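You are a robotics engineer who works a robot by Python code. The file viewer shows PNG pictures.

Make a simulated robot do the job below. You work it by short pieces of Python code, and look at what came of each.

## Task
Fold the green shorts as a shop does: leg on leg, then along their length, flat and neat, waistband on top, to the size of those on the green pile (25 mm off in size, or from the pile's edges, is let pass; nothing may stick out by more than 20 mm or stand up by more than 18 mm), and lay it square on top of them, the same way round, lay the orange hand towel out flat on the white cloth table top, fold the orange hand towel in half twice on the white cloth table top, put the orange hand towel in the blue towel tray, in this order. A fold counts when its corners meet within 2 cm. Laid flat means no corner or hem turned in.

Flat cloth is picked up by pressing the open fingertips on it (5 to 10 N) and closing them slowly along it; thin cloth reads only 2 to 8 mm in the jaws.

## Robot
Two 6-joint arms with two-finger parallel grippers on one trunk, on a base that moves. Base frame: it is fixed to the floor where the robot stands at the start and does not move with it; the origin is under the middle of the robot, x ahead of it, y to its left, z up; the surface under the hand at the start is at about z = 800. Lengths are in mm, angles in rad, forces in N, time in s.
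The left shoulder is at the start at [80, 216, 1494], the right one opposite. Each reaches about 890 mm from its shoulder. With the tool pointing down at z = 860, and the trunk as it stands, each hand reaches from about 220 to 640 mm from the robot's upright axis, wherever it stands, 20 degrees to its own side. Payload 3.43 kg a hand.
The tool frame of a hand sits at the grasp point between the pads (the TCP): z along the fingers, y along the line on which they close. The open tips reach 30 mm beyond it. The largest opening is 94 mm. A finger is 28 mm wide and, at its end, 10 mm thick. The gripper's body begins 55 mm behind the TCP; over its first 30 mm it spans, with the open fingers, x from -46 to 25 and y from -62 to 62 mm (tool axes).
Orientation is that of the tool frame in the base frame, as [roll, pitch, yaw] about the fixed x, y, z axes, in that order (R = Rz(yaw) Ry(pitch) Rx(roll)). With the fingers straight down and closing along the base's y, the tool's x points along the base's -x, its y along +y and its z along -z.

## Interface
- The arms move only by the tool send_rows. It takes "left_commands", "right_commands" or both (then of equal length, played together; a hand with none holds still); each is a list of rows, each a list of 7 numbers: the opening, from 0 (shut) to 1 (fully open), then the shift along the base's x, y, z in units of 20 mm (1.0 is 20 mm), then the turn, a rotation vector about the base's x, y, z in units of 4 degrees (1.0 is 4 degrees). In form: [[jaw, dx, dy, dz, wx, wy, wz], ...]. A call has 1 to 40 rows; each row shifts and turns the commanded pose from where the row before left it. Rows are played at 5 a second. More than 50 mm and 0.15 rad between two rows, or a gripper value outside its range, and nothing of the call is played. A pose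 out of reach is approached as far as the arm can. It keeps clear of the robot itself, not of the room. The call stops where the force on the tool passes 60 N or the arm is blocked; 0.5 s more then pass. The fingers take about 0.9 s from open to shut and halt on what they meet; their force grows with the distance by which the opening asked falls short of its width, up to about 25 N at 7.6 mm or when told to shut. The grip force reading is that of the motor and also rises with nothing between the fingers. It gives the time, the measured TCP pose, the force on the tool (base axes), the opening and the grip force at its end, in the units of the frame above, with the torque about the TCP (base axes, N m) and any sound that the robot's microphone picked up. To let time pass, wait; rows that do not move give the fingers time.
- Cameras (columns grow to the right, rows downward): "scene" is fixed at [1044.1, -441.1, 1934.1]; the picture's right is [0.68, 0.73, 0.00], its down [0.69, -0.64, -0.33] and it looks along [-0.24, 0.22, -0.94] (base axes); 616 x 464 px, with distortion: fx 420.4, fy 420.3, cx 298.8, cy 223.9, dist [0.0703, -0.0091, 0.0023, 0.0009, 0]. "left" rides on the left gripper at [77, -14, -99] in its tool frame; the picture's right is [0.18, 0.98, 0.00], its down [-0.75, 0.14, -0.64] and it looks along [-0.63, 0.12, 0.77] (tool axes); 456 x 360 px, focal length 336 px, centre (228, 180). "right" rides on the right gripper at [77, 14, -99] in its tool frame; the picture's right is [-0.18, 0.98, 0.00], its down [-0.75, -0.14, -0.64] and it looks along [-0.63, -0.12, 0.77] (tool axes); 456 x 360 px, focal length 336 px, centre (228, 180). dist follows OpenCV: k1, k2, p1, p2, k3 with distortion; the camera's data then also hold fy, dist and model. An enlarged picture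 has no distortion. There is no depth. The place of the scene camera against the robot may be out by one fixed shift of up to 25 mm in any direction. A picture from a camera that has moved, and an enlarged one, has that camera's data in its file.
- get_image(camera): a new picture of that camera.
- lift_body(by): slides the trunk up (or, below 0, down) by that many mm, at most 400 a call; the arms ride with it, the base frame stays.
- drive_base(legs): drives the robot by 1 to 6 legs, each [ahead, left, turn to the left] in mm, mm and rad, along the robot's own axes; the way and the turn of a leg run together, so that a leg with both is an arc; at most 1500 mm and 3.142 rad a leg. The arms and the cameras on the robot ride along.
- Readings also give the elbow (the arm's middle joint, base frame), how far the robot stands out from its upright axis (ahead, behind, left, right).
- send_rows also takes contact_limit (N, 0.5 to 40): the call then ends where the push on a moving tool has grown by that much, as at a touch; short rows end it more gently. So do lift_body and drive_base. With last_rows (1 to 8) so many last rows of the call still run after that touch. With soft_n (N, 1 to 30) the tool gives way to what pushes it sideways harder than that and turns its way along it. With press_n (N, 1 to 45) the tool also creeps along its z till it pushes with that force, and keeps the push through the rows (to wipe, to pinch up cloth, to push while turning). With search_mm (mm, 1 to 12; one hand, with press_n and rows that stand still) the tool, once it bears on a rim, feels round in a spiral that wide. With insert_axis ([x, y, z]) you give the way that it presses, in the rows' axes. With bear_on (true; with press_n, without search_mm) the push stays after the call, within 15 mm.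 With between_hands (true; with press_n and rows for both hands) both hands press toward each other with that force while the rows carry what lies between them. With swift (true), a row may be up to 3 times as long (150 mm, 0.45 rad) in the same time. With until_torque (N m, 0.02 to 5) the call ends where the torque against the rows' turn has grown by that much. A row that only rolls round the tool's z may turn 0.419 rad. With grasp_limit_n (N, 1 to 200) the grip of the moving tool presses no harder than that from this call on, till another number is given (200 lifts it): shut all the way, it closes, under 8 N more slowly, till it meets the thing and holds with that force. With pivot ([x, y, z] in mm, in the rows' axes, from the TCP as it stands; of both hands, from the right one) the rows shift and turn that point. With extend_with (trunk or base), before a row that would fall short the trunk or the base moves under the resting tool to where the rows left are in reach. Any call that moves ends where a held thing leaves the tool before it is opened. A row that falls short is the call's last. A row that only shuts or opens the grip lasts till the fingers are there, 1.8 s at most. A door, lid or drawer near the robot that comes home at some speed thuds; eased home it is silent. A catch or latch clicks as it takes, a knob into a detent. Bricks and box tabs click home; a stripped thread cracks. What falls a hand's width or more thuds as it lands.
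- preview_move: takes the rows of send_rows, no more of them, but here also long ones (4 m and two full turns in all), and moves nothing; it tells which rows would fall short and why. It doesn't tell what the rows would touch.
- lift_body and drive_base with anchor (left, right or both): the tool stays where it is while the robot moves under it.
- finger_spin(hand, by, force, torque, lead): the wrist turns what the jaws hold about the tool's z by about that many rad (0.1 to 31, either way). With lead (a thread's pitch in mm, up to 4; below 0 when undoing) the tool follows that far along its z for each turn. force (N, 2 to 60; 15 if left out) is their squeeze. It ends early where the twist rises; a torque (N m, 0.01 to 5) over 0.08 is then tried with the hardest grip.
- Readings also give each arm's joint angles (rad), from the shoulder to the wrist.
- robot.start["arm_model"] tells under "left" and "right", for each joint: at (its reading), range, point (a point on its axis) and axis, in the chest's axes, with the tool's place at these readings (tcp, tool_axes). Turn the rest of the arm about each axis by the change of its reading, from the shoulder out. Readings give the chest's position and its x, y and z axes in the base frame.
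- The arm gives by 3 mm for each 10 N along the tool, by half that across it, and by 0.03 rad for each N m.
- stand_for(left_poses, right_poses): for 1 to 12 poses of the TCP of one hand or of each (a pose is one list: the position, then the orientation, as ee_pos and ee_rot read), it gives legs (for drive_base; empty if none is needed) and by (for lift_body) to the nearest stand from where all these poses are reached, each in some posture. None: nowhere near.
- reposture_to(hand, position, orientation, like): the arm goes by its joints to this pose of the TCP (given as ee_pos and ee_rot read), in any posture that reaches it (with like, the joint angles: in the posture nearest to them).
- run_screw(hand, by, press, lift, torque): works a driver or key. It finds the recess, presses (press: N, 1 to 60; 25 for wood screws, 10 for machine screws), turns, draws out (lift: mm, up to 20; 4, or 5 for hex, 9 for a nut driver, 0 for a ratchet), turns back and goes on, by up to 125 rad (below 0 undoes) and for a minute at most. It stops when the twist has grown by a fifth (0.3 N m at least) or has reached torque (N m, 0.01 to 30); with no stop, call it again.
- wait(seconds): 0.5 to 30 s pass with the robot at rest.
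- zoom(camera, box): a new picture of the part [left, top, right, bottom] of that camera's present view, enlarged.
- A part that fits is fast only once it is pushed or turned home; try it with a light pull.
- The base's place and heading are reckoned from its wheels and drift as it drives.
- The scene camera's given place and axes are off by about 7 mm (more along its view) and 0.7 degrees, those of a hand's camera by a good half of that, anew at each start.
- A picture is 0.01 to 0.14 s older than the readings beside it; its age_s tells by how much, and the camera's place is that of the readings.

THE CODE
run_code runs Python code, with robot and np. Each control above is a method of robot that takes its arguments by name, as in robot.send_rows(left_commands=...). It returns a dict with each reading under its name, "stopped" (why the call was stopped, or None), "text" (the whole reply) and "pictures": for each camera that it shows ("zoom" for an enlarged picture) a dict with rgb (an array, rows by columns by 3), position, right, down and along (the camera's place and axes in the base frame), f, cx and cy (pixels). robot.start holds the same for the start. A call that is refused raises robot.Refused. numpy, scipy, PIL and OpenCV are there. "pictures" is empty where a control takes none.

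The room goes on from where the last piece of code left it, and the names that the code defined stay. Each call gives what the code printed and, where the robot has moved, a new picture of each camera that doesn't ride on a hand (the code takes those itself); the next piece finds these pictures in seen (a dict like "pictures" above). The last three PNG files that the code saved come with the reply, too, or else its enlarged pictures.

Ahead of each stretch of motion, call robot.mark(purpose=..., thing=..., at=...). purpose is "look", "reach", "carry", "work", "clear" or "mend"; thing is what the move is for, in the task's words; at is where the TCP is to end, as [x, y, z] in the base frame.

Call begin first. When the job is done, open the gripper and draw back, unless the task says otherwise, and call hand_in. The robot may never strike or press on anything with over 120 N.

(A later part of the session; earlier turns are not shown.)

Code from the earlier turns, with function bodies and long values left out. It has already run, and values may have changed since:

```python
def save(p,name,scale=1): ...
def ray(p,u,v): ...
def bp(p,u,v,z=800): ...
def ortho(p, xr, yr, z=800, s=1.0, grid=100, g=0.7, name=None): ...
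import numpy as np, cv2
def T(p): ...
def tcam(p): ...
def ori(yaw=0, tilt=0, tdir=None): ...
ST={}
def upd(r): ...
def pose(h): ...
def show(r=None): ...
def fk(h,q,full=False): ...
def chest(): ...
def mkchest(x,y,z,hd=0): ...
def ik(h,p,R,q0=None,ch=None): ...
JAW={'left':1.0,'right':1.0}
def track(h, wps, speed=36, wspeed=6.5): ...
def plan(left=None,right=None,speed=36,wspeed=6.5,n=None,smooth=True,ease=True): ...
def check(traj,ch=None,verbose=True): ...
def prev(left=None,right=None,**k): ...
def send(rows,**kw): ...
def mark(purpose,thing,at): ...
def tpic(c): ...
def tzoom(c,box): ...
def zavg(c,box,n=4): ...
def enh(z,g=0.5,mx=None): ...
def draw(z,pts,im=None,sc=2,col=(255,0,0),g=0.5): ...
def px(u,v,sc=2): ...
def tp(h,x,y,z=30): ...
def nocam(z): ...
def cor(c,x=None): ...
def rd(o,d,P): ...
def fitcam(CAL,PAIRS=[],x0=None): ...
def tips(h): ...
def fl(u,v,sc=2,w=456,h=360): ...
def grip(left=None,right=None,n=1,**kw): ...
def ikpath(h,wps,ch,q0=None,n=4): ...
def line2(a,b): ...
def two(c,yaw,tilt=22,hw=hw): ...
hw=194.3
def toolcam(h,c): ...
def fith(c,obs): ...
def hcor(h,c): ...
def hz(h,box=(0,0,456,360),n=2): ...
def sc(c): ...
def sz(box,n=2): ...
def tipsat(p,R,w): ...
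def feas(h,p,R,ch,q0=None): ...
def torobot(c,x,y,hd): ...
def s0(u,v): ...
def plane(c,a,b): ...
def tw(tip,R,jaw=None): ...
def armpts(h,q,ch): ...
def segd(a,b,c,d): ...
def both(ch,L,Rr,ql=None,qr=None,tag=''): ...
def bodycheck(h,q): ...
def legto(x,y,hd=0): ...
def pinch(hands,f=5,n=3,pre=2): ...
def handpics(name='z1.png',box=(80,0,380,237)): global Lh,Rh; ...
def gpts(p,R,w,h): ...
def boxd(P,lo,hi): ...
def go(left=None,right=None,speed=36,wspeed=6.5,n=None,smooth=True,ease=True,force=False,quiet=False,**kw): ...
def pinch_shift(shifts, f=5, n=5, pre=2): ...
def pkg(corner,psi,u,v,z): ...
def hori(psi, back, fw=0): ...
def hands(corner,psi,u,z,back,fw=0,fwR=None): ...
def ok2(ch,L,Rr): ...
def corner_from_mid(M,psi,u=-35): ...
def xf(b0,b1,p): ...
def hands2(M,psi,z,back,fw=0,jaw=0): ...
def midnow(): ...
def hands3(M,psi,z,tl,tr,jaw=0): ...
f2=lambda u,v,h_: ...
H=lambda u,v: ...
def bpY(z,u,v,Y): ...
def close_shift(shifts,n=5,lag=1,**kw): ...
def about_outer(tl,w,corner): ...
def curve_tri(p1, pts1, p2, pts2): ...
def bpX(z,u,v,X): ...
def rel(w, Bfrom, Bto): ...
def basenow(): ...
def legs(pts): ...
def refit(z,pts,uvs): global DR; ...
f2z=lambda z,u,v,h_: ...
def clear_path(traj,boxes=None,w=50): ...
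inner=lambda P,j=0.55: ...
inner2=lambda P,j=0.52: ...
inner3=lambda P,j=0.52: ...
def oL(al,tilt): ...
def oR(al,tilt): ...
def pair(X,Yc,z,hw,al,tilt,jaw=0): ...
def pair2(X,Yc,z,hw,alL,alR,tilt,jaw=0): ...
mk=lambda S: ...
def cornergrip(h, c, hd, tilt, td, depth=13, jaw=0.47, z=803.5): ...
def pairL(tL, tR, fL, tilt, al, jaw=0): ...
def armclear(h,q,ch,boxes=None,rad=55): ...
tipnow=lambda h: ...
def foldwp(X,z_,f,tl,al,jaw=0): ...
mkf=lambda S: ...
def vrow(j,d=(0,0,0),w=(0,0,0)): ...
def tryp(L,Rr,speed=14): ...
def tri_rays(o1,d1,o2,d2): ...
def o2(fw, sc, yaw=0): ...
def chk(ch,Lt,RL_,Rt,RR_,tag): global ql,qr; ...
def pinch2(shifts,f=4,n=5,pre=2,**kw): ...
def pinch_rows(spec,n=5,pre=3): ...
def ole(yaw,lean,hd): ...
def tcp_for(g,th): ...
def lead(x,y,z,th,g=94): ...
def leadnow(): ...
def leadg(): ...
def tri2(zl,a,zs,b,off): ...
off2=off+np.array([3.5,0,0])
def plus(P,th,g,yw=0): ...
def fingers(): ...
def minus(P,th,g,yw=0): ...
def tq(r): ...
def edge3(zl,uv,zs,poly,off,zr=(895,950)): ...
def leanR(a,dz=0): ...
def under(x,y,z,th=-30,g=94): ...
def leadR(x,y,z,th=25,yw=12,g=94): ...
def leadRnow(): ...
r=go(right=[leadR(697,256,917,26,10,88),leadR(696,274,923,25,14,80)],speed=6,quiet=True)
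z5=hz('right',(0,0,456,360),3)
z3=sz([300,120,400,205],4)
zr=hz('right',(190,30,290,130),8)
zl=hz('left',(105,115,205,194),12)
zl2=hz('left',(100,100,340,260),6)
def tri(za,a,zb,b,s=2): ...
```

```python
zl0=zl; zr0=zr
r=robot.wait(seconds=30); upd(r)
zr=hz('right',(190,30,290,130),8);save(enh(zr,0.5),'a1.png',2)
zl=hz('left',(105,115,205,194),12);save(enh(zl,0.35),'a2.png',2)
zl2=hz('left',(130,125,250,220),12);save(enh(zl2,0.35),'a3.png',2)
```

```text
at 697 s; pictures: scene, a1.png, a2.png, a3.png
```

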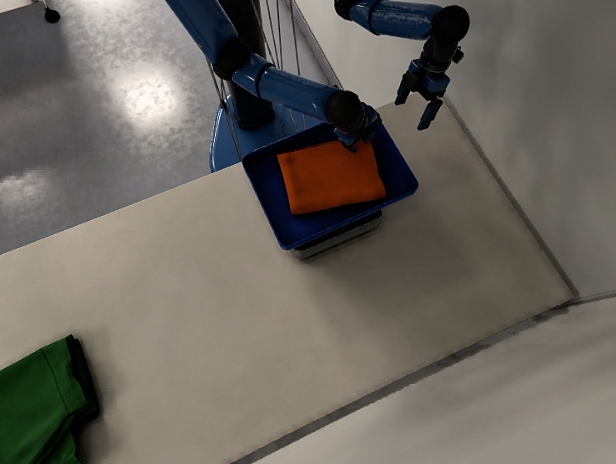

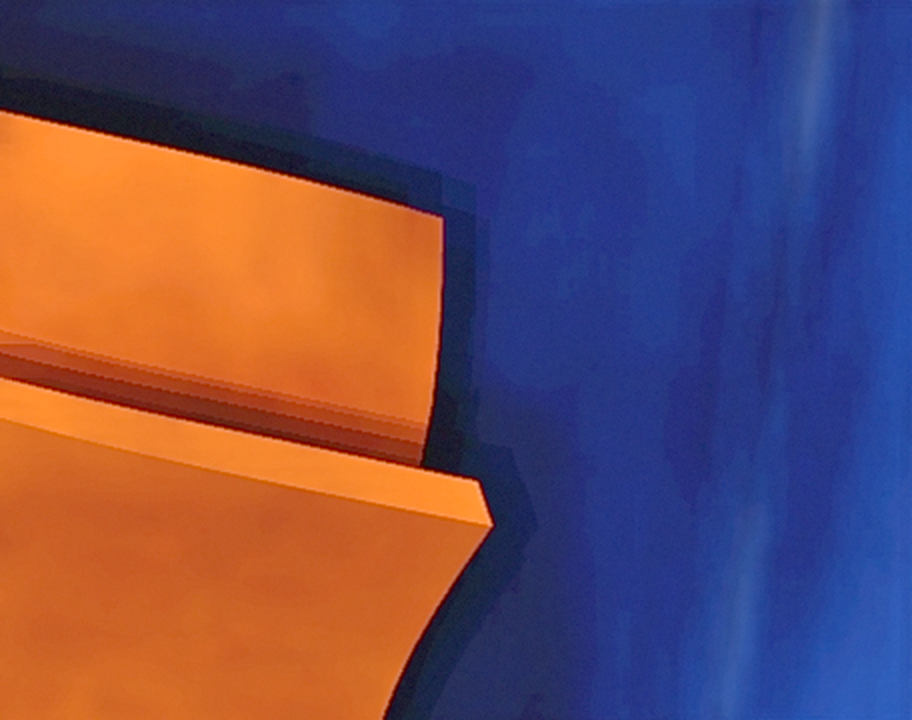

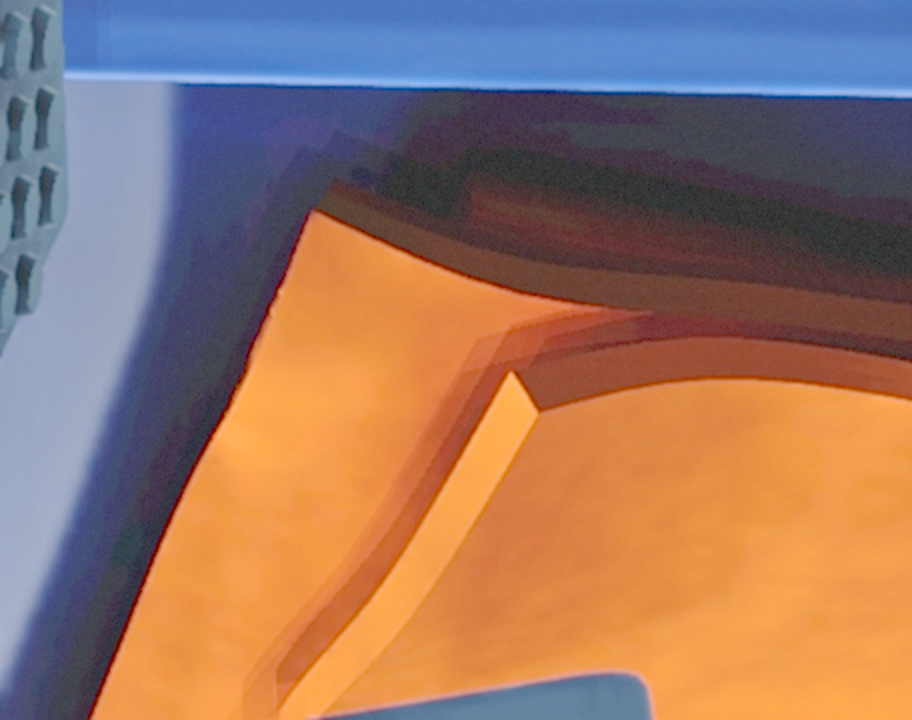

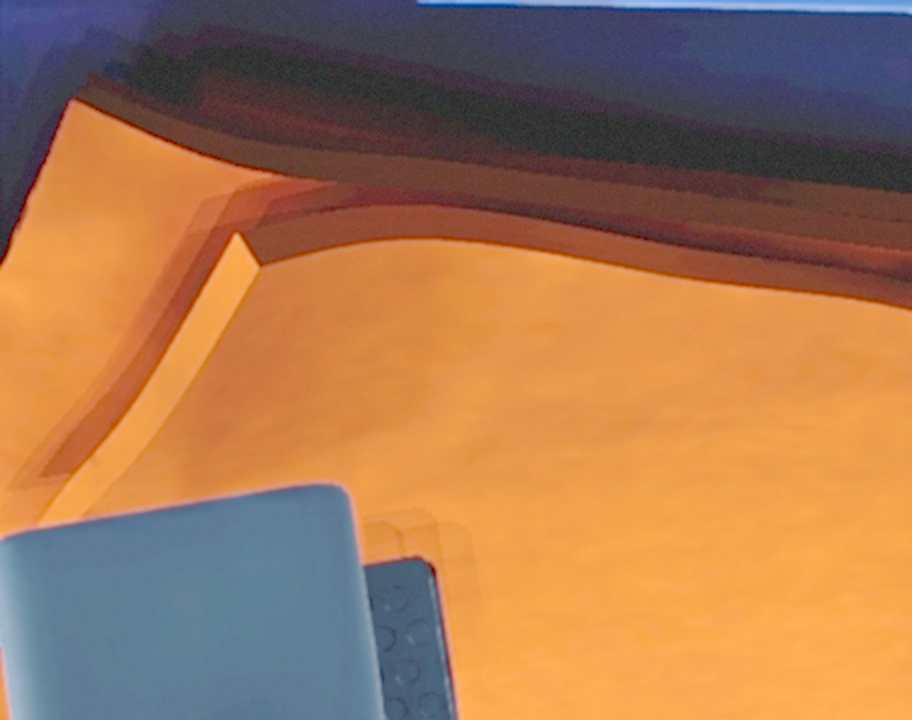

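```python
mark('mend','orange hand towel',(708,320,958))
Rp=o2(3,10,10)
Rw=[leadR(705,255,935,22,14,72),tw((745,195,928),Rp,0.6),tw((765,160,918),Rp,0.6)]
Lw=[tw((706,400,975),ori(-90,15,-40),0.85),minus((682,335,945),8,54),minus((681,319,926),8,54)]
ql,qr=ST['left_joint angles'],ST['right_joint angles']
for a,b in zip(Lw,Rw): ql,qr=both(chest(),a[:2],b[:2],ql,qr,'')
r=go(left=Lw,right=Rw,speed=20)
r=go(right=[tw((765,160,904),Rp,0.6)],speed=2.5,smooth=False,ease=False,contact_limit=2.5)
print(tipnow('right'),fingers())
z1=hz('left',(120,70,320,228),8); save(enh(z1,0.45),'a1.png',2)
z3=sz([330,115,400,175],6); save(enh(z3,0.6),'a2.png',1.6)
```

```text
L 0 [ 0.1   0.2   1.97  0.2  -1.97 -1.57] R 0 [-0.48  0.46  1.46  0.38 -1.8   0.35] gap 131 elbow z 1055 1094
 L 0 [-0.16  0.22  1.86 -0.02 -1.94 -1.42] R 0 [-0.38  0.43  1.47  0.15 -1.79  0.25] gap 152 elbow z 1058 1090
 L 0 [-0.2   0.21  1.81 -0.03 -1.89 -1.38] R 0 [-0.3   0.45  1.42  0.15 -1.76  0.16] gap 175 elbow z 1057 1093
left [701.8 316.2 960.6] z [ 0.15  0.   -0.99] yaw -90.0 w 53.4 gf 0.0 F [ 0.1 -0.1 -0.4] q [-0.209, 0.199, 0.0, 1.836, -0.033, -1.89, -1.377]
right [762.2 154.6 947. ] z [ 0.05  0.18 -0.98] yaw 10.4 w 56.9 gf 0.1 F [ 0.4  0.  -0.4] q [-0.3, 0.44, 0.0, 1.431, 0.155, -1.761, 0.164]
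base [191. 187.] 0.3 chest z 1403.3 t 699.0
STOPPED: stopped in row 6 (right hand): the force on the tool changed by as much as was asked; the commanded pose now lies on the row's line, as far along as the tool got
left [701.6 316.5 961. ] z [ 0.15  0.   -0.99] yaw -90.0 w 53.4 gf 0.0 F [ 0.4 -0.2 -0.1] q [-0.208, 0.199, 0.0, 1.836, -0.031, -1.89, -1.377]
right [762.8 154.1 940.5] z [ 0.05  0.17 -0.98] yaw 10.4 w 56.5 gf 0.1 F [-1.4 -0.   1.6] q [-0.302, 0.436, 0.0, 1.412, 0.152, -1.742, 0.162]
base [191. 187.] 0.3 chest z 1403.3 t 700.7
[764.40643155 159.31888428 911.0000554 ] (array([679.4, 316.5, 927.3]), array([732.8, 316.5, 935.3]), np.float64(8.5))
at 701 s; pictures: scene, a1.png, a2.png
```

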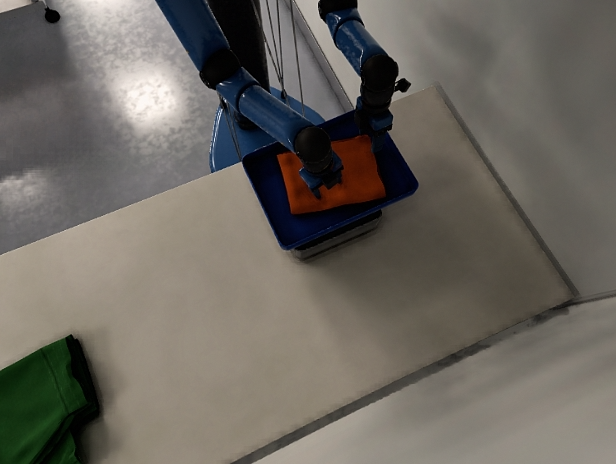

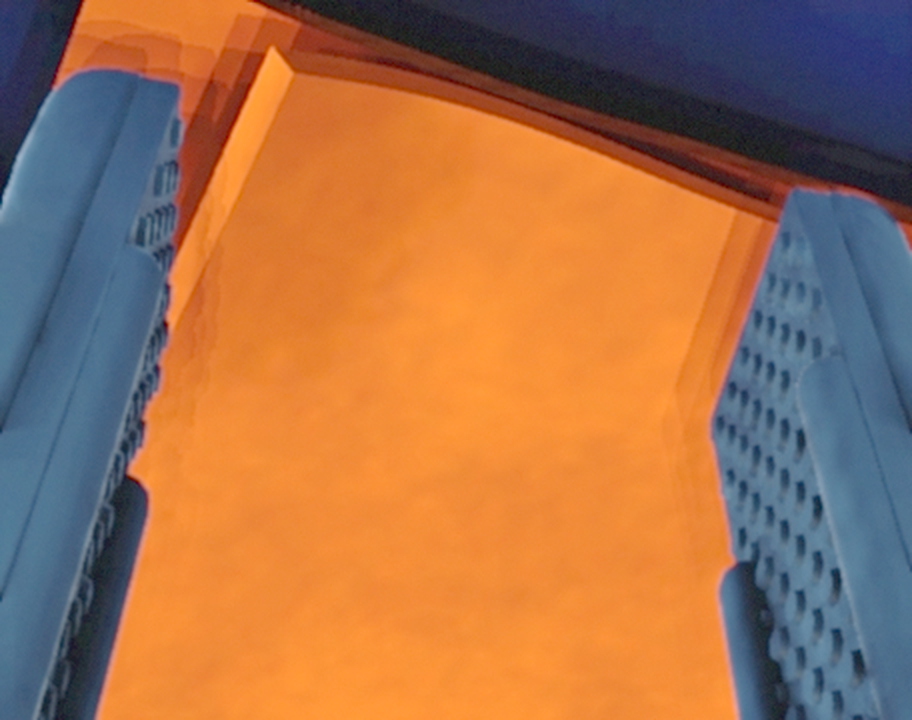

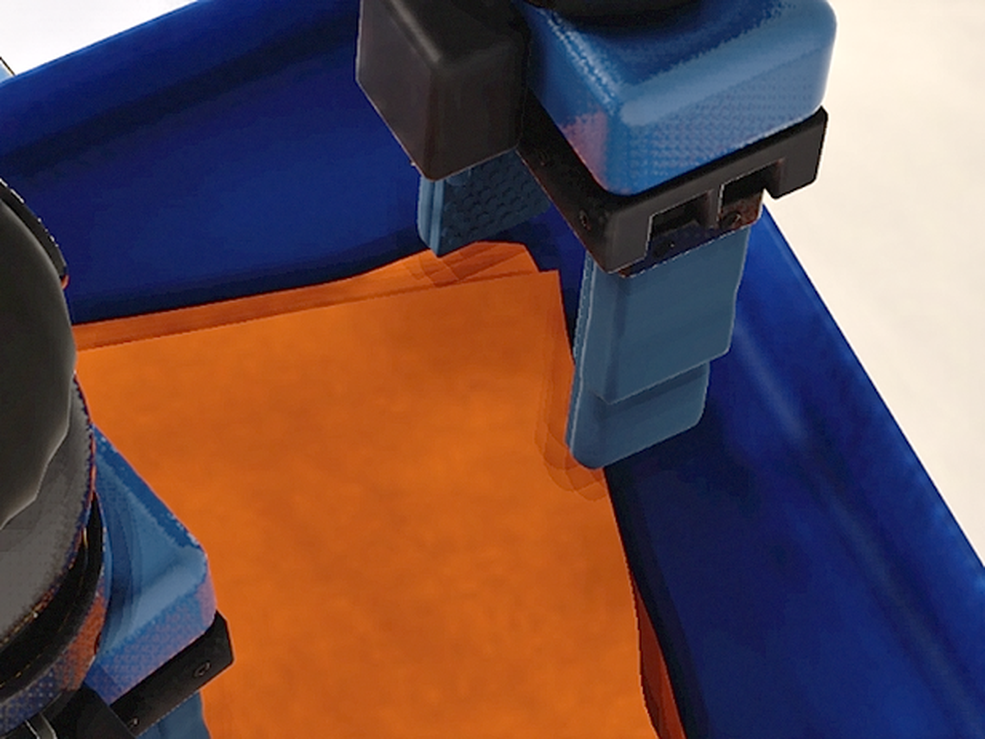

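```python
z2=hz('left',(110,35,270,161),10); save(enh(z2,0.45),'a1.png',2)
print('BR low',tri(z1,(273,46),zl,(512,372)),'top',tri(z1,(294,71),zl,(539,411)))
P1=np.array([(294,71),(380,82),(470,104),(560,140),(650,172),(780,221)])/2
for uv in [(260,266),(340,245),(430,238),(520,248),(620,266),(750,285),(900,306)]:
    print('BR edge',edge3(zl2,np.array(uv)/2,z1,P1,np.zeros(3),(900,925)))
P2=np.array([(294,71),(250,160),(200,262),(168,330)])/2
for uv in [(539,411),(480,505),(420,600),(375,665)]:
    print('BR hem',edge3(zl,np.array(uv)/2,z1,P2,np.zeros(3),(900,925)))
print('finger',bpY(z1,178/2,85/2,330),bpY(z1,793/2,190/2,330))
```

```text
BR low (array([690.3, 327.4, 913.5]), np.float64(1.1)) top (array([692.2, 326.9, 917.1]), np.float64(1.3))
BR edge (array([692.8, 327. , 917.2]), np.float64(0.4))
BR edge (array([701. , 324.6, 913. ]), np.float64(0.2))
BR edge (array([710.6, 322. , 910.2]), np.float64(0.0))
BR edge (array([720.4, 318.8, 909.2]), np.float64(0.1))
BR edge (array([731.3, 316.4, 910. ]), np.float64(0.1))
BR edge (array([746.4, 312.2, 909.8]), np.float64(1.1))
BR edge (array([766.4, 303.9, 907. ]), np.float64(73.7))
BR hem (array([692.8, 327. , 917.2]), np.float64(7.0))
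BR hem (array([688.1, 319.8, 921.2]), np.float64(0.2))
BR hem (array([683.5, 306.1, 921.2]), np.float64(0.0))
BR hem (array([679.7, 301.6, 924.8]), np.float64(11.3))
finger [681.1 330.  928.7] [733.5 330.  936.3]
at 701 s; pictures: a1.png
```

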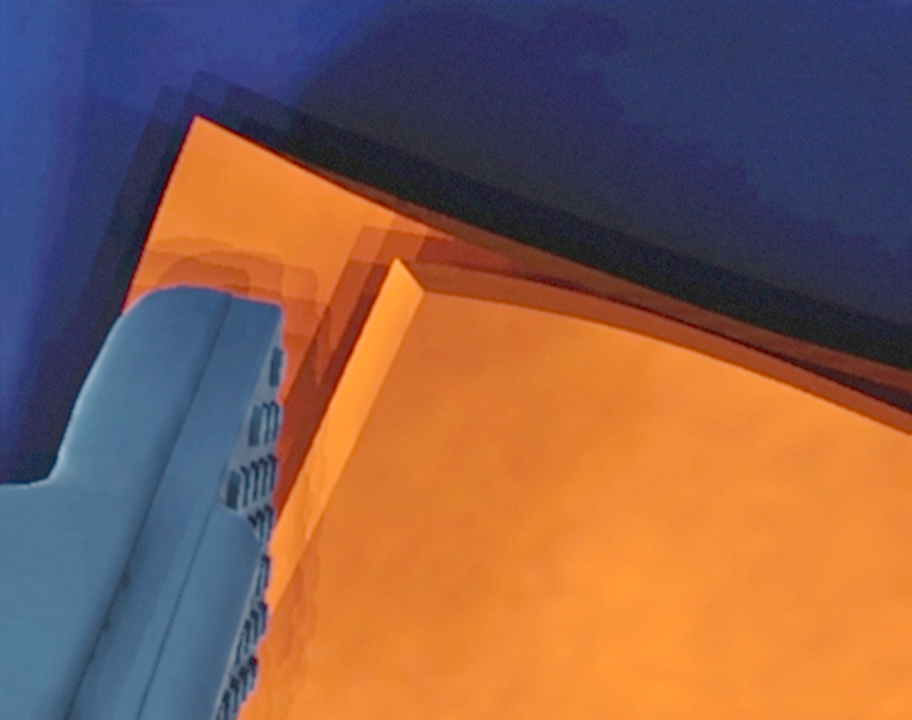

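```python
print('TR tip',tri(z2,(197,116),zl,(316,211)))
YW=-20
a_=np.array([np.cos(np.radians(YW)),np.sin(np.radians(YW)),0]); b_=np.array([-a_[1],a_[0],0])
C0=np.array([688.8,327.2,0])
def cp(s,z,lat=-4): return C0+a_*s+b_*lat+[0,0,z]
r=go(left=[minus(cp(-6,920),6,56,-14),minus(cp(-4,912),4.5,56,YW)],speed=5,quiet=True)
f=fingers(); print(f,(f[0]-C0)@a_,(f[0]-C0)@b_)
z1=hz('left',(130,70,330,228),8); save(enh(z1,0.45),'a1.png',2)
z3=sz([335,120,385,160],8); save(enh(z3,0.6),'a2.png',1.6)
```

```text
TR tip (array([675.3, 330.6, 899.3]), np.float64(1.3))
(array([682.7, 327.1, 912.5]), array([735.1, 307.9, 916.8]), np.float64(4.4)) -5.6979229724614004 -2.180292136365107
at 702 s; pictures: scene, a1.png, a2.png
```

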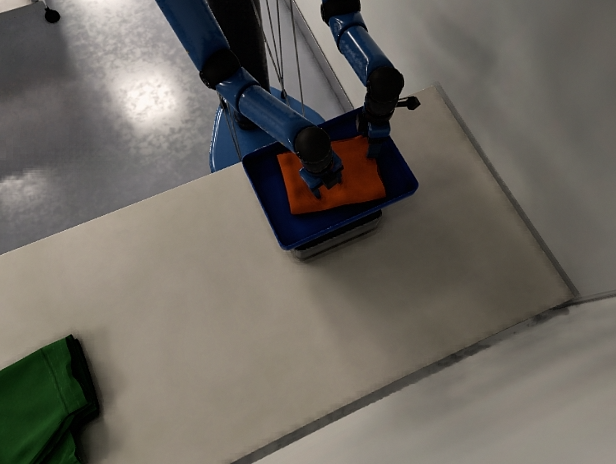

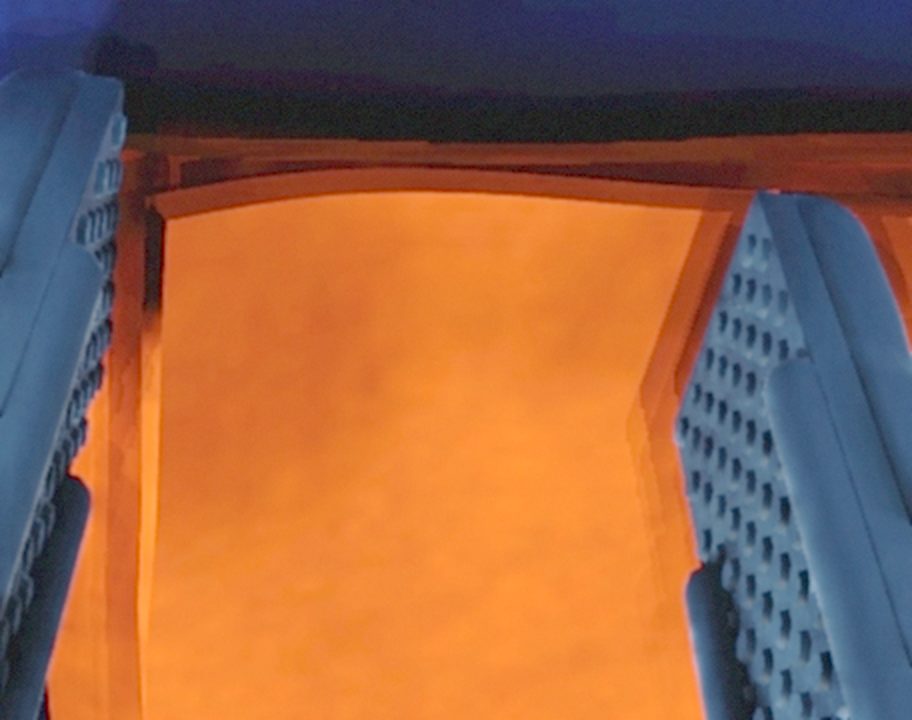

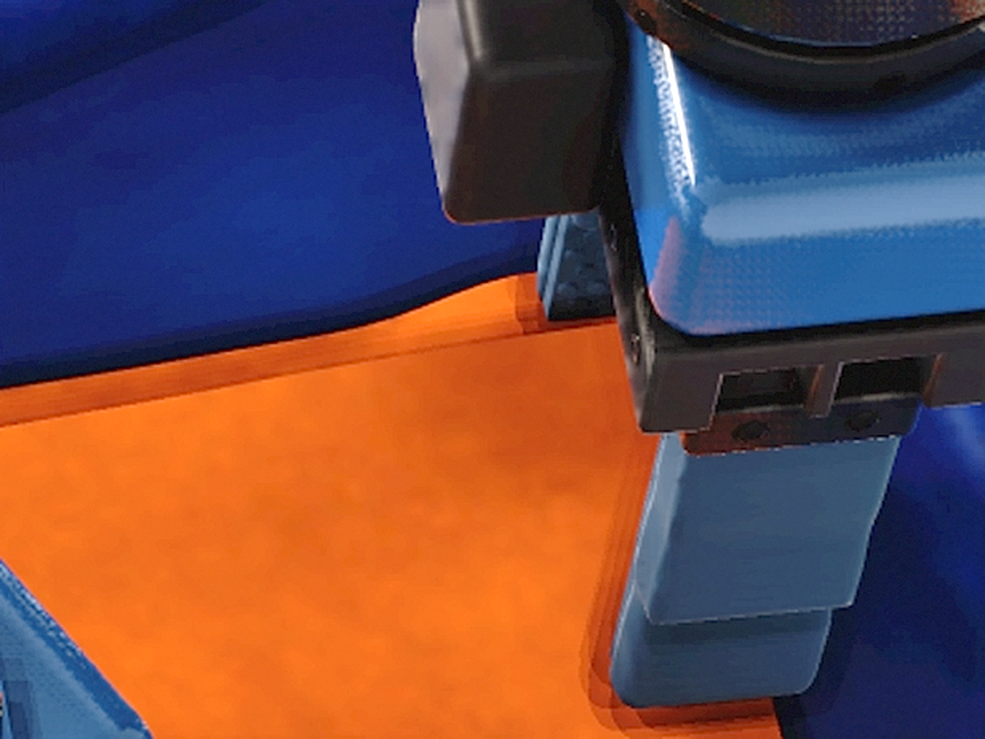

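```python
J=JAW['left']
rows=[vrow(J,tuple(a_*2.2+[0,0,-0.2])),vrow(J,tuple(a_*2.2+[0,0,-0.3])),vrow(J,tuple(a_*0.5+[0,0,-2.5])),vrow(J,tuple(a_*0.3+[0,0,-2.5])),vrow(J,tuple(a_*0.3+[0,0,-2.3])),vrow(J,tuple(a_*0.3+[0,0,-1.7]))]
r=send({'left_commands':rows})
f=fingers(); print(f,(f[0]-C0)@a_,(f[0]-C0)@b_,tq(r))
z1=hz('left',(130,70,330,228),8); save(enh(z1,0.45),'a1.png',2)
```

```text
(array([688.9, 323.2, 903.4]), array([741.4, 304.1, 907.7]), np.float64(4.4)) 1.462049835381287 -3.724568468811059 (array([0.1, 0.1, 1.3]), array([-0.01 ,  0.028, -0.02 ]))
at 704 s; pictures: scene, a1.png
```

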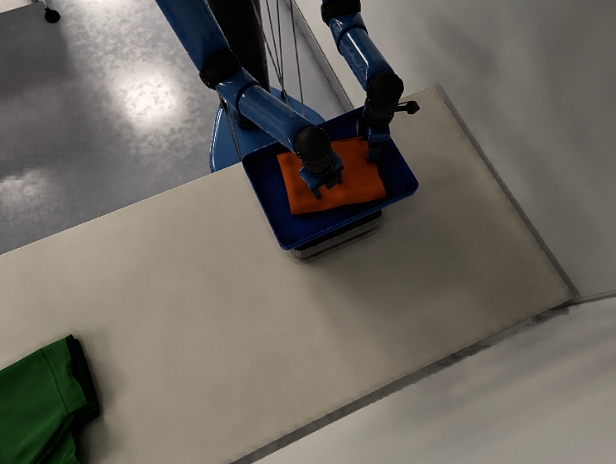

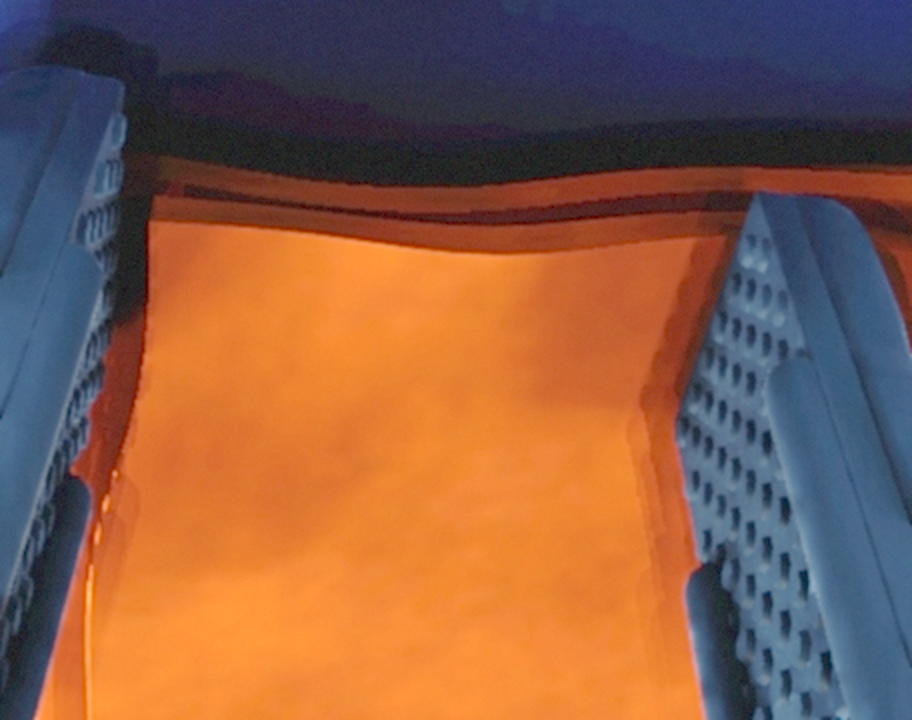

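```python
Pp=np.array([741.2,304.2,907.2])
rows=[vrow(52/94,(0,0,0.6),(0,0.7,0))]
gs=[48,44,40,36,32,32]
for i,g in enumerate(gs):
    rows.append(vrow(g/94,tuple(a_*2.0+[0,0,0.2 if i<3 else 0]),tuple(b_*(0.7 if i<3 else 0.3))))
r=send({'left_commands':rows})
f=fingers(); print(f,(f[0]-C0)@a_,(f[0]-C0)@b_,tq(r))
z1=hz('left',(130,70,330,228),8); save(enh(z1,0.45),'a1.png',2)
z3=sz([335,120,385,160],8); save(enh(z3,0.6),'a2.png',1.6)
```

```text
(array([710.6, 316.5, 906.7]), array([740.7, 305.6, 907.1]), np.float64(0.8)) 24.144914666717522 -2.5986719179096083 (array([0. , 0.9, 0.7]), array([-0.006, -0.013, -0.02 ]))
at 706 s; pictures: scene, a1.png, a2.png
```

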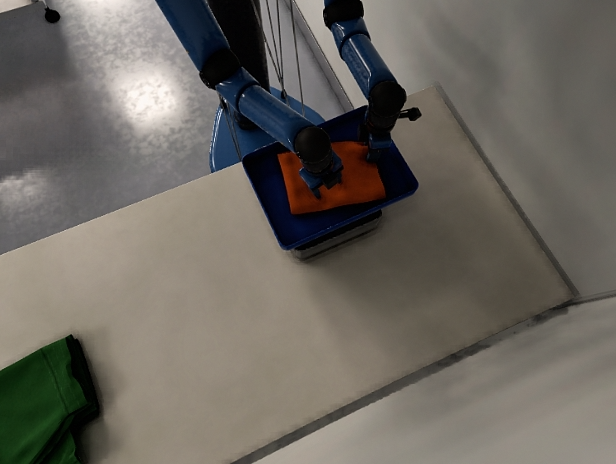

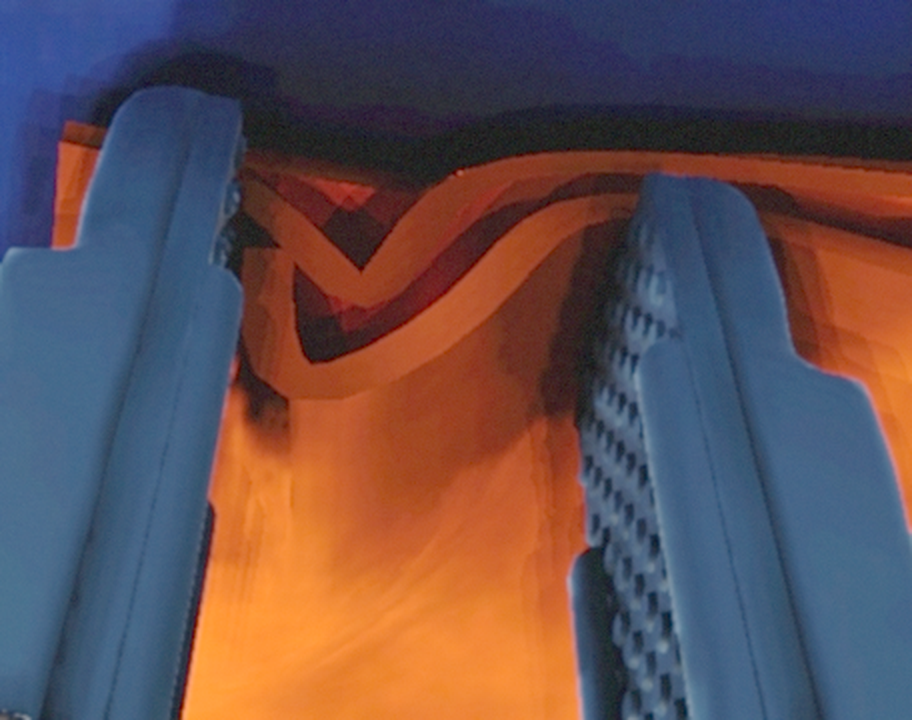

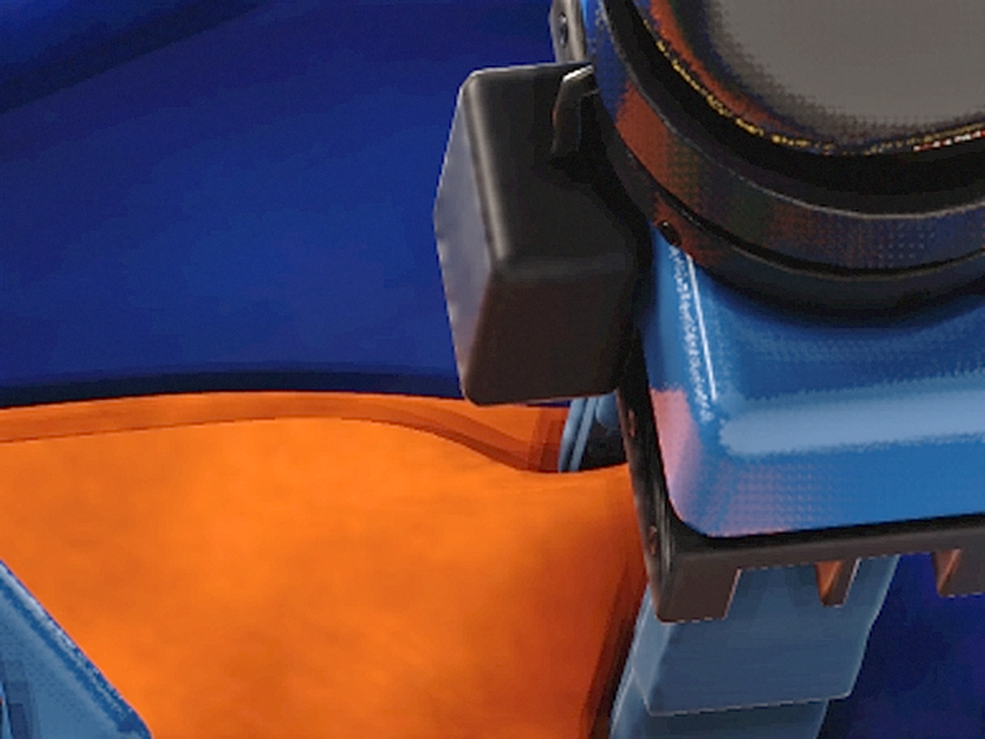

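```python
r=robot.wait(seconds=4); upd(r)
rows=[vrow(36/94,(0,0,0.3))]
gs=[41,46,51,56,61,61]
for i,g in enumerate(gs):
    rows.append(vrow(g/94,tuple(-a_*2.4+[0,0,0.3]),tuple(-b_*0.4)))
rows+= [vrow(64/94,tuple(-a_*2+[0,0,5])),vrow(68/94,tuple(-a_*2+b_*3+[0,0,8])),vrow(72/94,tuple(-a_*2+b_*5+[0,0,7]))]
r=send({'left_commands':rows})
f=fingers(); print(f)
z1=hz('left',(110,60,330,234),8); save(enh(z1,0.45),'a1.png',2)
z3=sz([330,115,400,175],6); save(enh(z3,0.6),'a2.png',1.6)
```

```text
(array([676. , 338.3, 926.1]), array([743.6, 313.8, 930.2]), np.float64(3.3))
at 717 s; pictures: scene, a1.png, a2.png
```

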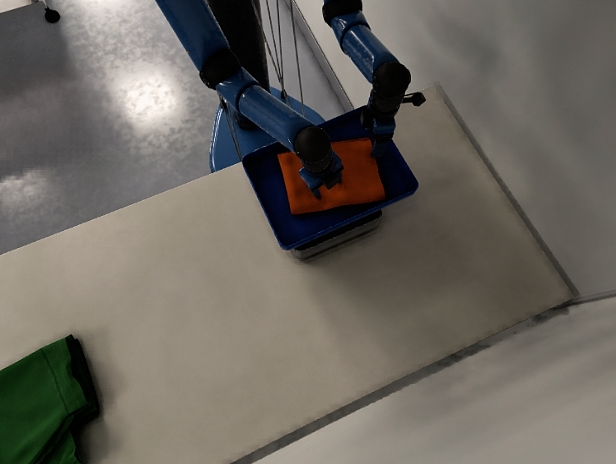

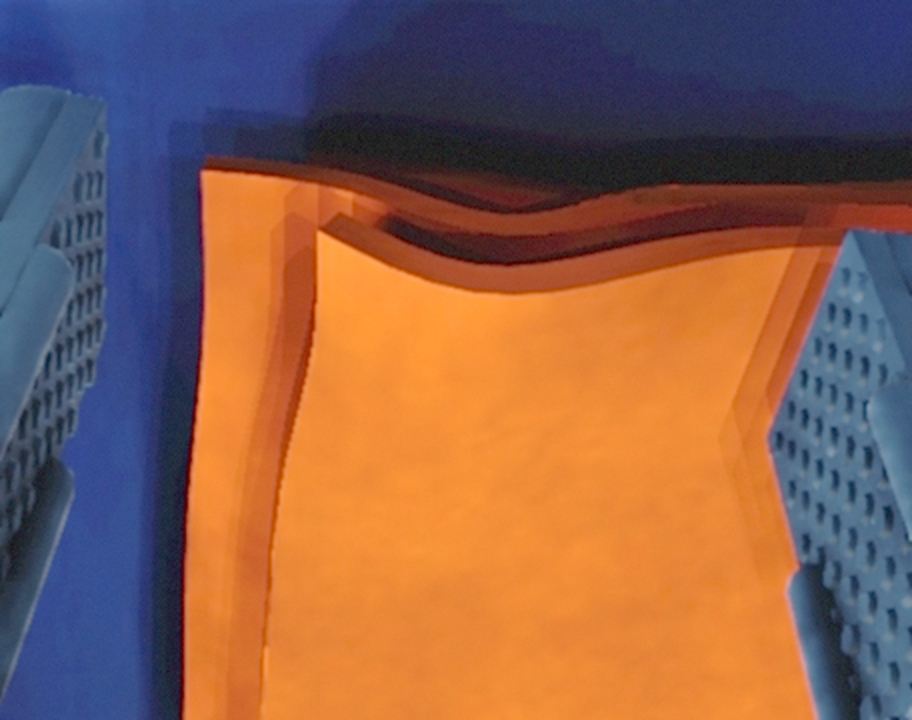

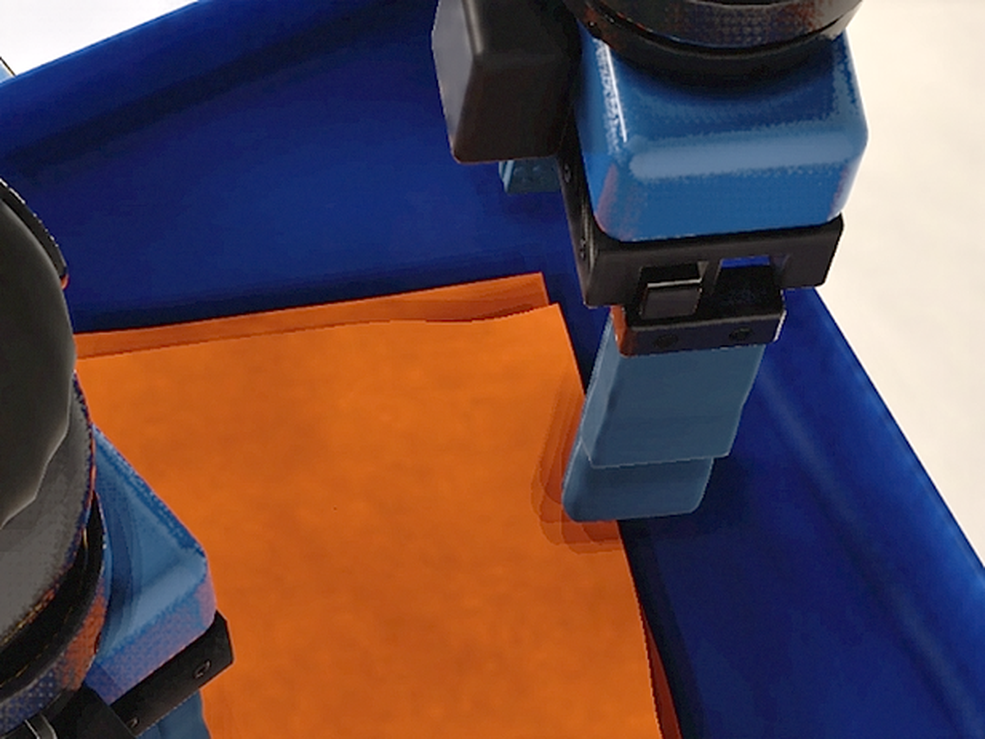

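```python
z2=hz('left',(140,75,260,170),14); save(enh(z2,0.3),'a1.png',2)
print('BR',tri2(z1,(317/2,230/2),z3,(557/1.6,304/1.6),off2),'TR',tri2(z1,(202/2,169/2),z3,(542/1.6,273/1.6),off2))
print([bp(z1,317/2,230/2,zz).round(1) for zz in (905,908,911)],[bp(z1,202/2,169/2,zz).round(1) for zz in (899,902,905)])
```

```text
BR (array([696.6, 324.8, 914.7]), np.float64(0.4)) TR (array([684.3, 329.4, 905.2]), np.float64(0.0))
[array([694.8, 319.4, 905. ]), array([695.3, 321. , 908. ]), array([695.8, 322.7, 911. ])] [array([682.7, 326.4, 899. ]), array([683.4, 327.8, 902. ]), array([684.2, 329.3, 905. ])]
at 717 s; pictures: a1.png
```

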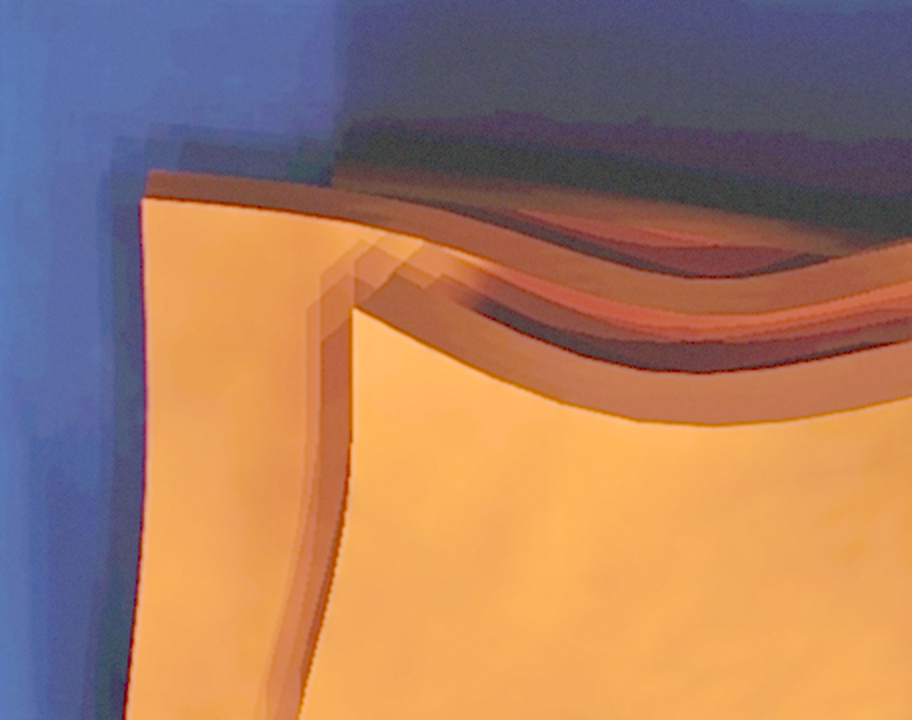

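```python
print('BL',[bp(z2,333/2,178/2,zz).round(1) for zz in (891.5,895.5)])
z3=sz([225,90,435,275],4)
o=ortho(dict(z3),(560,900),(-50,400),932,2.0,grid=50,g=0.7,name='a1.png')
zl=hz('left',(0,0,456,360),3); save(enh(zl,0.6),'a2.png',2)
zr=hz('right',(0,0,456,360),3); save(enh(zr,0.6),'a3.png',2)
print(basenow(),chest()[0] if isinstance(chest(),tuple) else chest())
```

```text
BL [array([693.5, 321.6, 891.5]), array([694.1, 323.6, 895.5])]
(np.float64(191.47128787192148), np.float64(186.94650550536582), np.float64(0.31535055581365395)) [ 190.53091963  184.729366   1403.3       ]
at 717 s; pictures: a1.png, a2.png, a3.png
```

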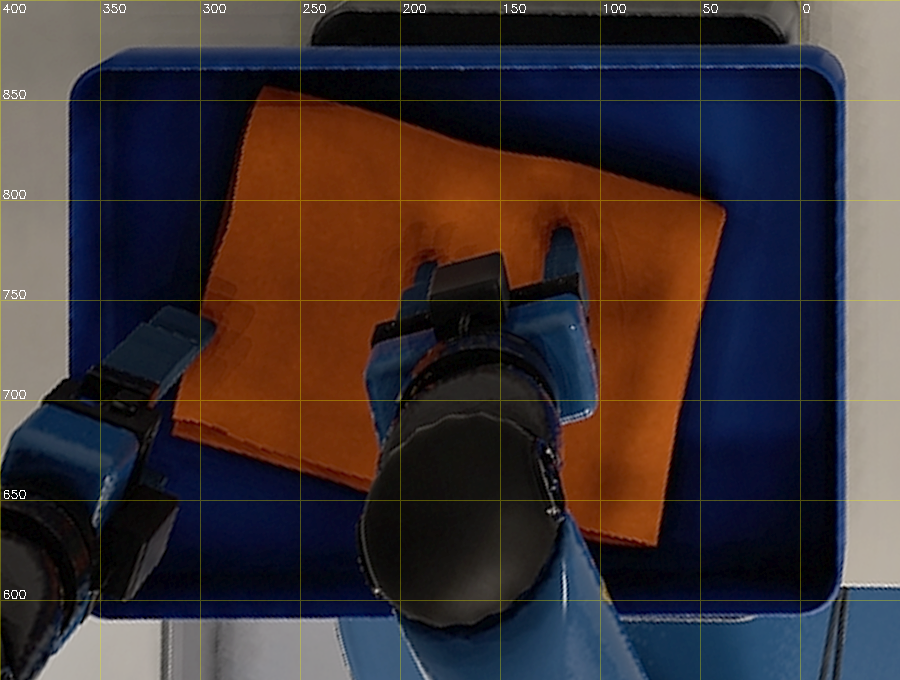

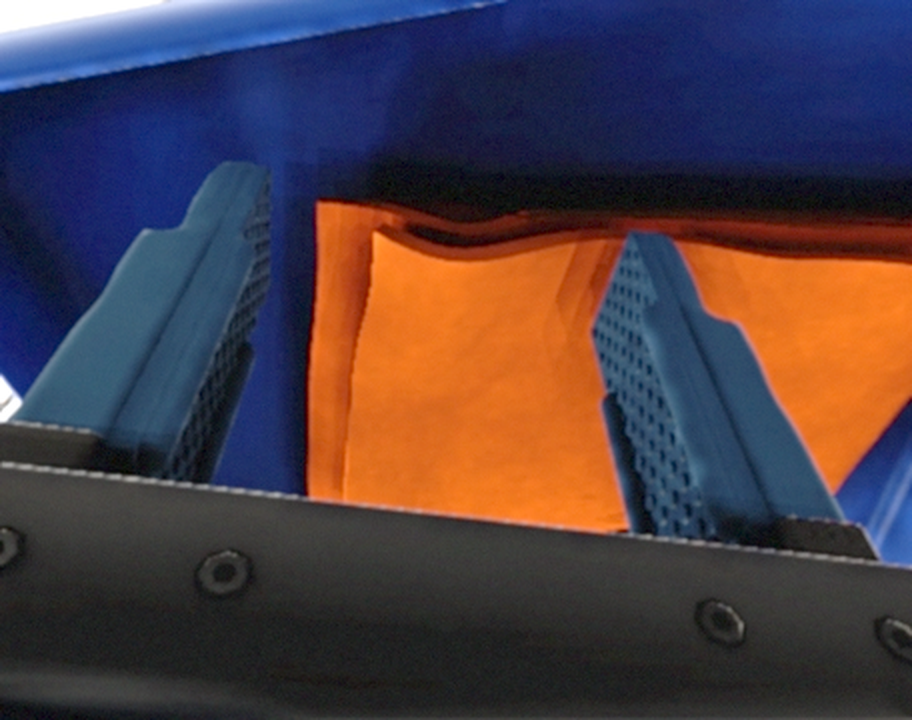

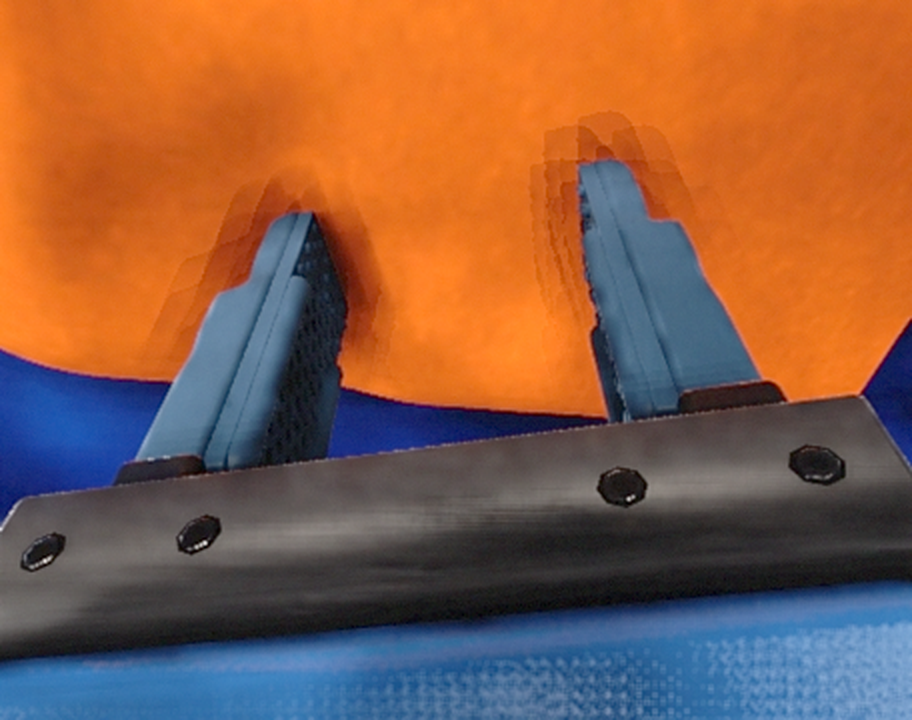

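```python
print(bp(zl,0,90/2,932),bp(zl,250/2,46/2,932),bp(zl,500/2,2/2,932))
ch=chest()
for c,yaw in [((729,178,936),0),((729,178,985),0)]:
    L,Rr=two(c,yaw); both(ch,L,Rr,ST['left_joint angles'],ST['right_joint angles'],str(c))
ch2=mkchest(191,187,1373,0.3)
for c,yaw in [((729,178,936),0),((729,178,985),0)]:
    L,Rr=two(c,yaw); both(ch2,L,Rr,ST['left_joint angles'],ST['right_joint angles'],'1373 '+str(c))
for zc_ in (1373,1403):
  ch3=mkchest(204,-293,zc_,0)
  for c,yaw in [((903.5,-281,900),-5.7),((903.5,-281,851),-5.7)]:
    L,Rr=two(c,yaw); both(ch3,L,Rr,ST['left_joint angles'],ST['right_joint angles'],'home %d '%zc_+str(c))
print(hw)
save(enh(sz([0,0,616,464],2),0.7),'a1.png',1.6)
```

```text
[646.77657416 371.19979335 932.        ] [688.50660343 370.52786038 932.        ] [728.56737657 369.88280561 932.        ]
(729, 178, 936) L 0 [-0.07  0.1   1.84 -0.03 -1.55  0.06] R 0 [-0.03  0.1   1.84 -0.01 -1.55  0.03] gap 392 elbow z 1047 1046
(729, 178, 985) L 0 [-0.07  0.15  1.94 -0.03 -1.7   0.06] R 0 [-0.03  0.14  1.95 -0.01 -1.71  0.03] gap 392 elbow z 1050 1050
1373 (729, 178, 936) L 0 [-0.08  0.13  1.9  -0.03 -1.65  0.07] R 0 [-0.02  0.12  1.91 -0.01 -1.65  0.02] gap 392 elbow z 1018 1018
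1373 (729, 178, 985) L 0 [-0.08  0.18  2.   -0.03 -1.8   0.06] R 0 [-0.02  0.17  2.01 -0.01 -1.8   0.02] gap 392 elbow z 1024 1023
home 1373 (903.5, -281, 900) L 0 [-0.    0.63  1.02  0.04 -1.27 -0.1 ] R 0 [-0.08  0.5   1.24 -0.07 -1.36  0.18] gap 390 elbow z 1102 1073
home 1373 (903.5, -281, 851) L 0 [-0.    0.66  0.82  0.04 -1.09 -0.11] R 0 [-0.08  0.5   1.08 -0.07 -1.21  0.19] gap 390 elbow z 1109 1074
home 1403 (903.5, -281, 900) L 0 [-0.    0.64  0.91  0.04 -1.16 -0.11] R 0 [-0.08  0.5   1.15 -0.07 -1.27  0.18] gap 390 elbow z 1135 1103
home 1403 (903.5, -281, 851) L 0 [-0.    0.7   0.63  0.04 -0.96 -0.12] R 0 [-0.08  0.52  0.96 -0.07 -1.1   0.2 ] gap 390 elbow z 1151 1108
194.3
at 717 s; pictures: a1.png
```

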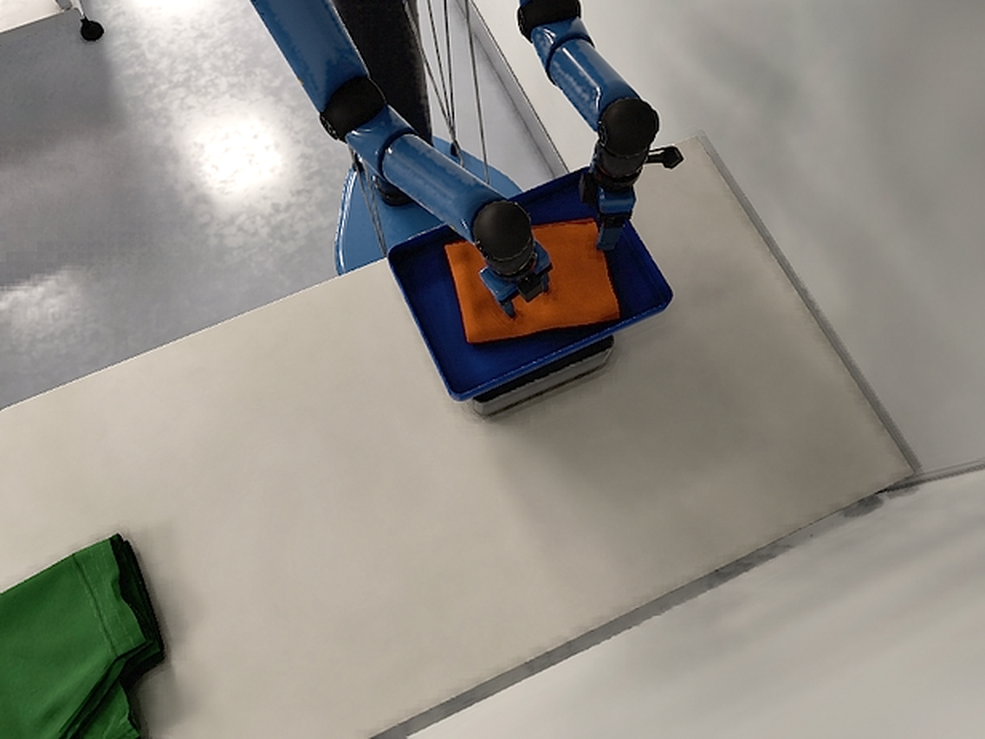

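```python
Cn=np.array([690,324,893.])
for tip,R in [((640,385,958),ori(-50,25,-50)),((650,392,960),ori(-60,24,-55)),((630,385,958),ori(-50,30,-50))]:
    w=tw(tip,R,0.9); cam=w[0]+R@np.array([77,-14,-99]); d=Cn-cam
    dt=R.T@d; al=np.array([-0.63,0.12,0.77]); ri=np.array([0.18,0.98,0]); dn=np.array([-0.75,0.14,-0.64])
    t=(370-Cn[1])/(cam[1]-Cn[1])
    print(cam.round(),'elev',np.degrees(np.arcsin(-d[2]/np.linalg.norm(d))).round(),'uv',(228+336*dt@ri/(dt@al)).round(),(180+336*dt@dn/(dt@al)).round(),'z at rim',(Cn[2]+t*(cam[2]-Cn[2])).round())
    both(chest(),w[:2],two((731,177,985),0)[1],ST['left_joint angles'],ST['right_joint angles'],'')
```

```text
[ 549.  471. 1042.] elev 36.0 uv 216.0 114.0 z at rim 940.0
 L 0 [ 0.19 -0.04  2.15  0.4  -1.87 -0.9 ] R 0 [-0.03  0.15  1.94 -0.01 -1.7   0.03] gap 424 elbow z 1040 1050
[ 573.  489. 1046.] elev 37.0 uv 214.0 114.0 z at rim 936.0
 L 0 [ 0.21  0.01  2.1   0.41 -1.92 -1.08] R 0 [-0.03  0.15  1.94 -0.01 -1.7   0.03] gap 429 elbow z 1042 1050
[ 535.  476. 1031.] elev 32.0 uv 227.0 108.0 z at rim 935.0
 L 0 [ 0.25 -0.1   2.18  0.48 -1.81 -0.95] R 0 [-0.03  0.15  1.94 -0.01 -1.7   0.03] gap 428 elbow z 1039 1050
at 717 s; pictures: none, as the robot has not moved
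```

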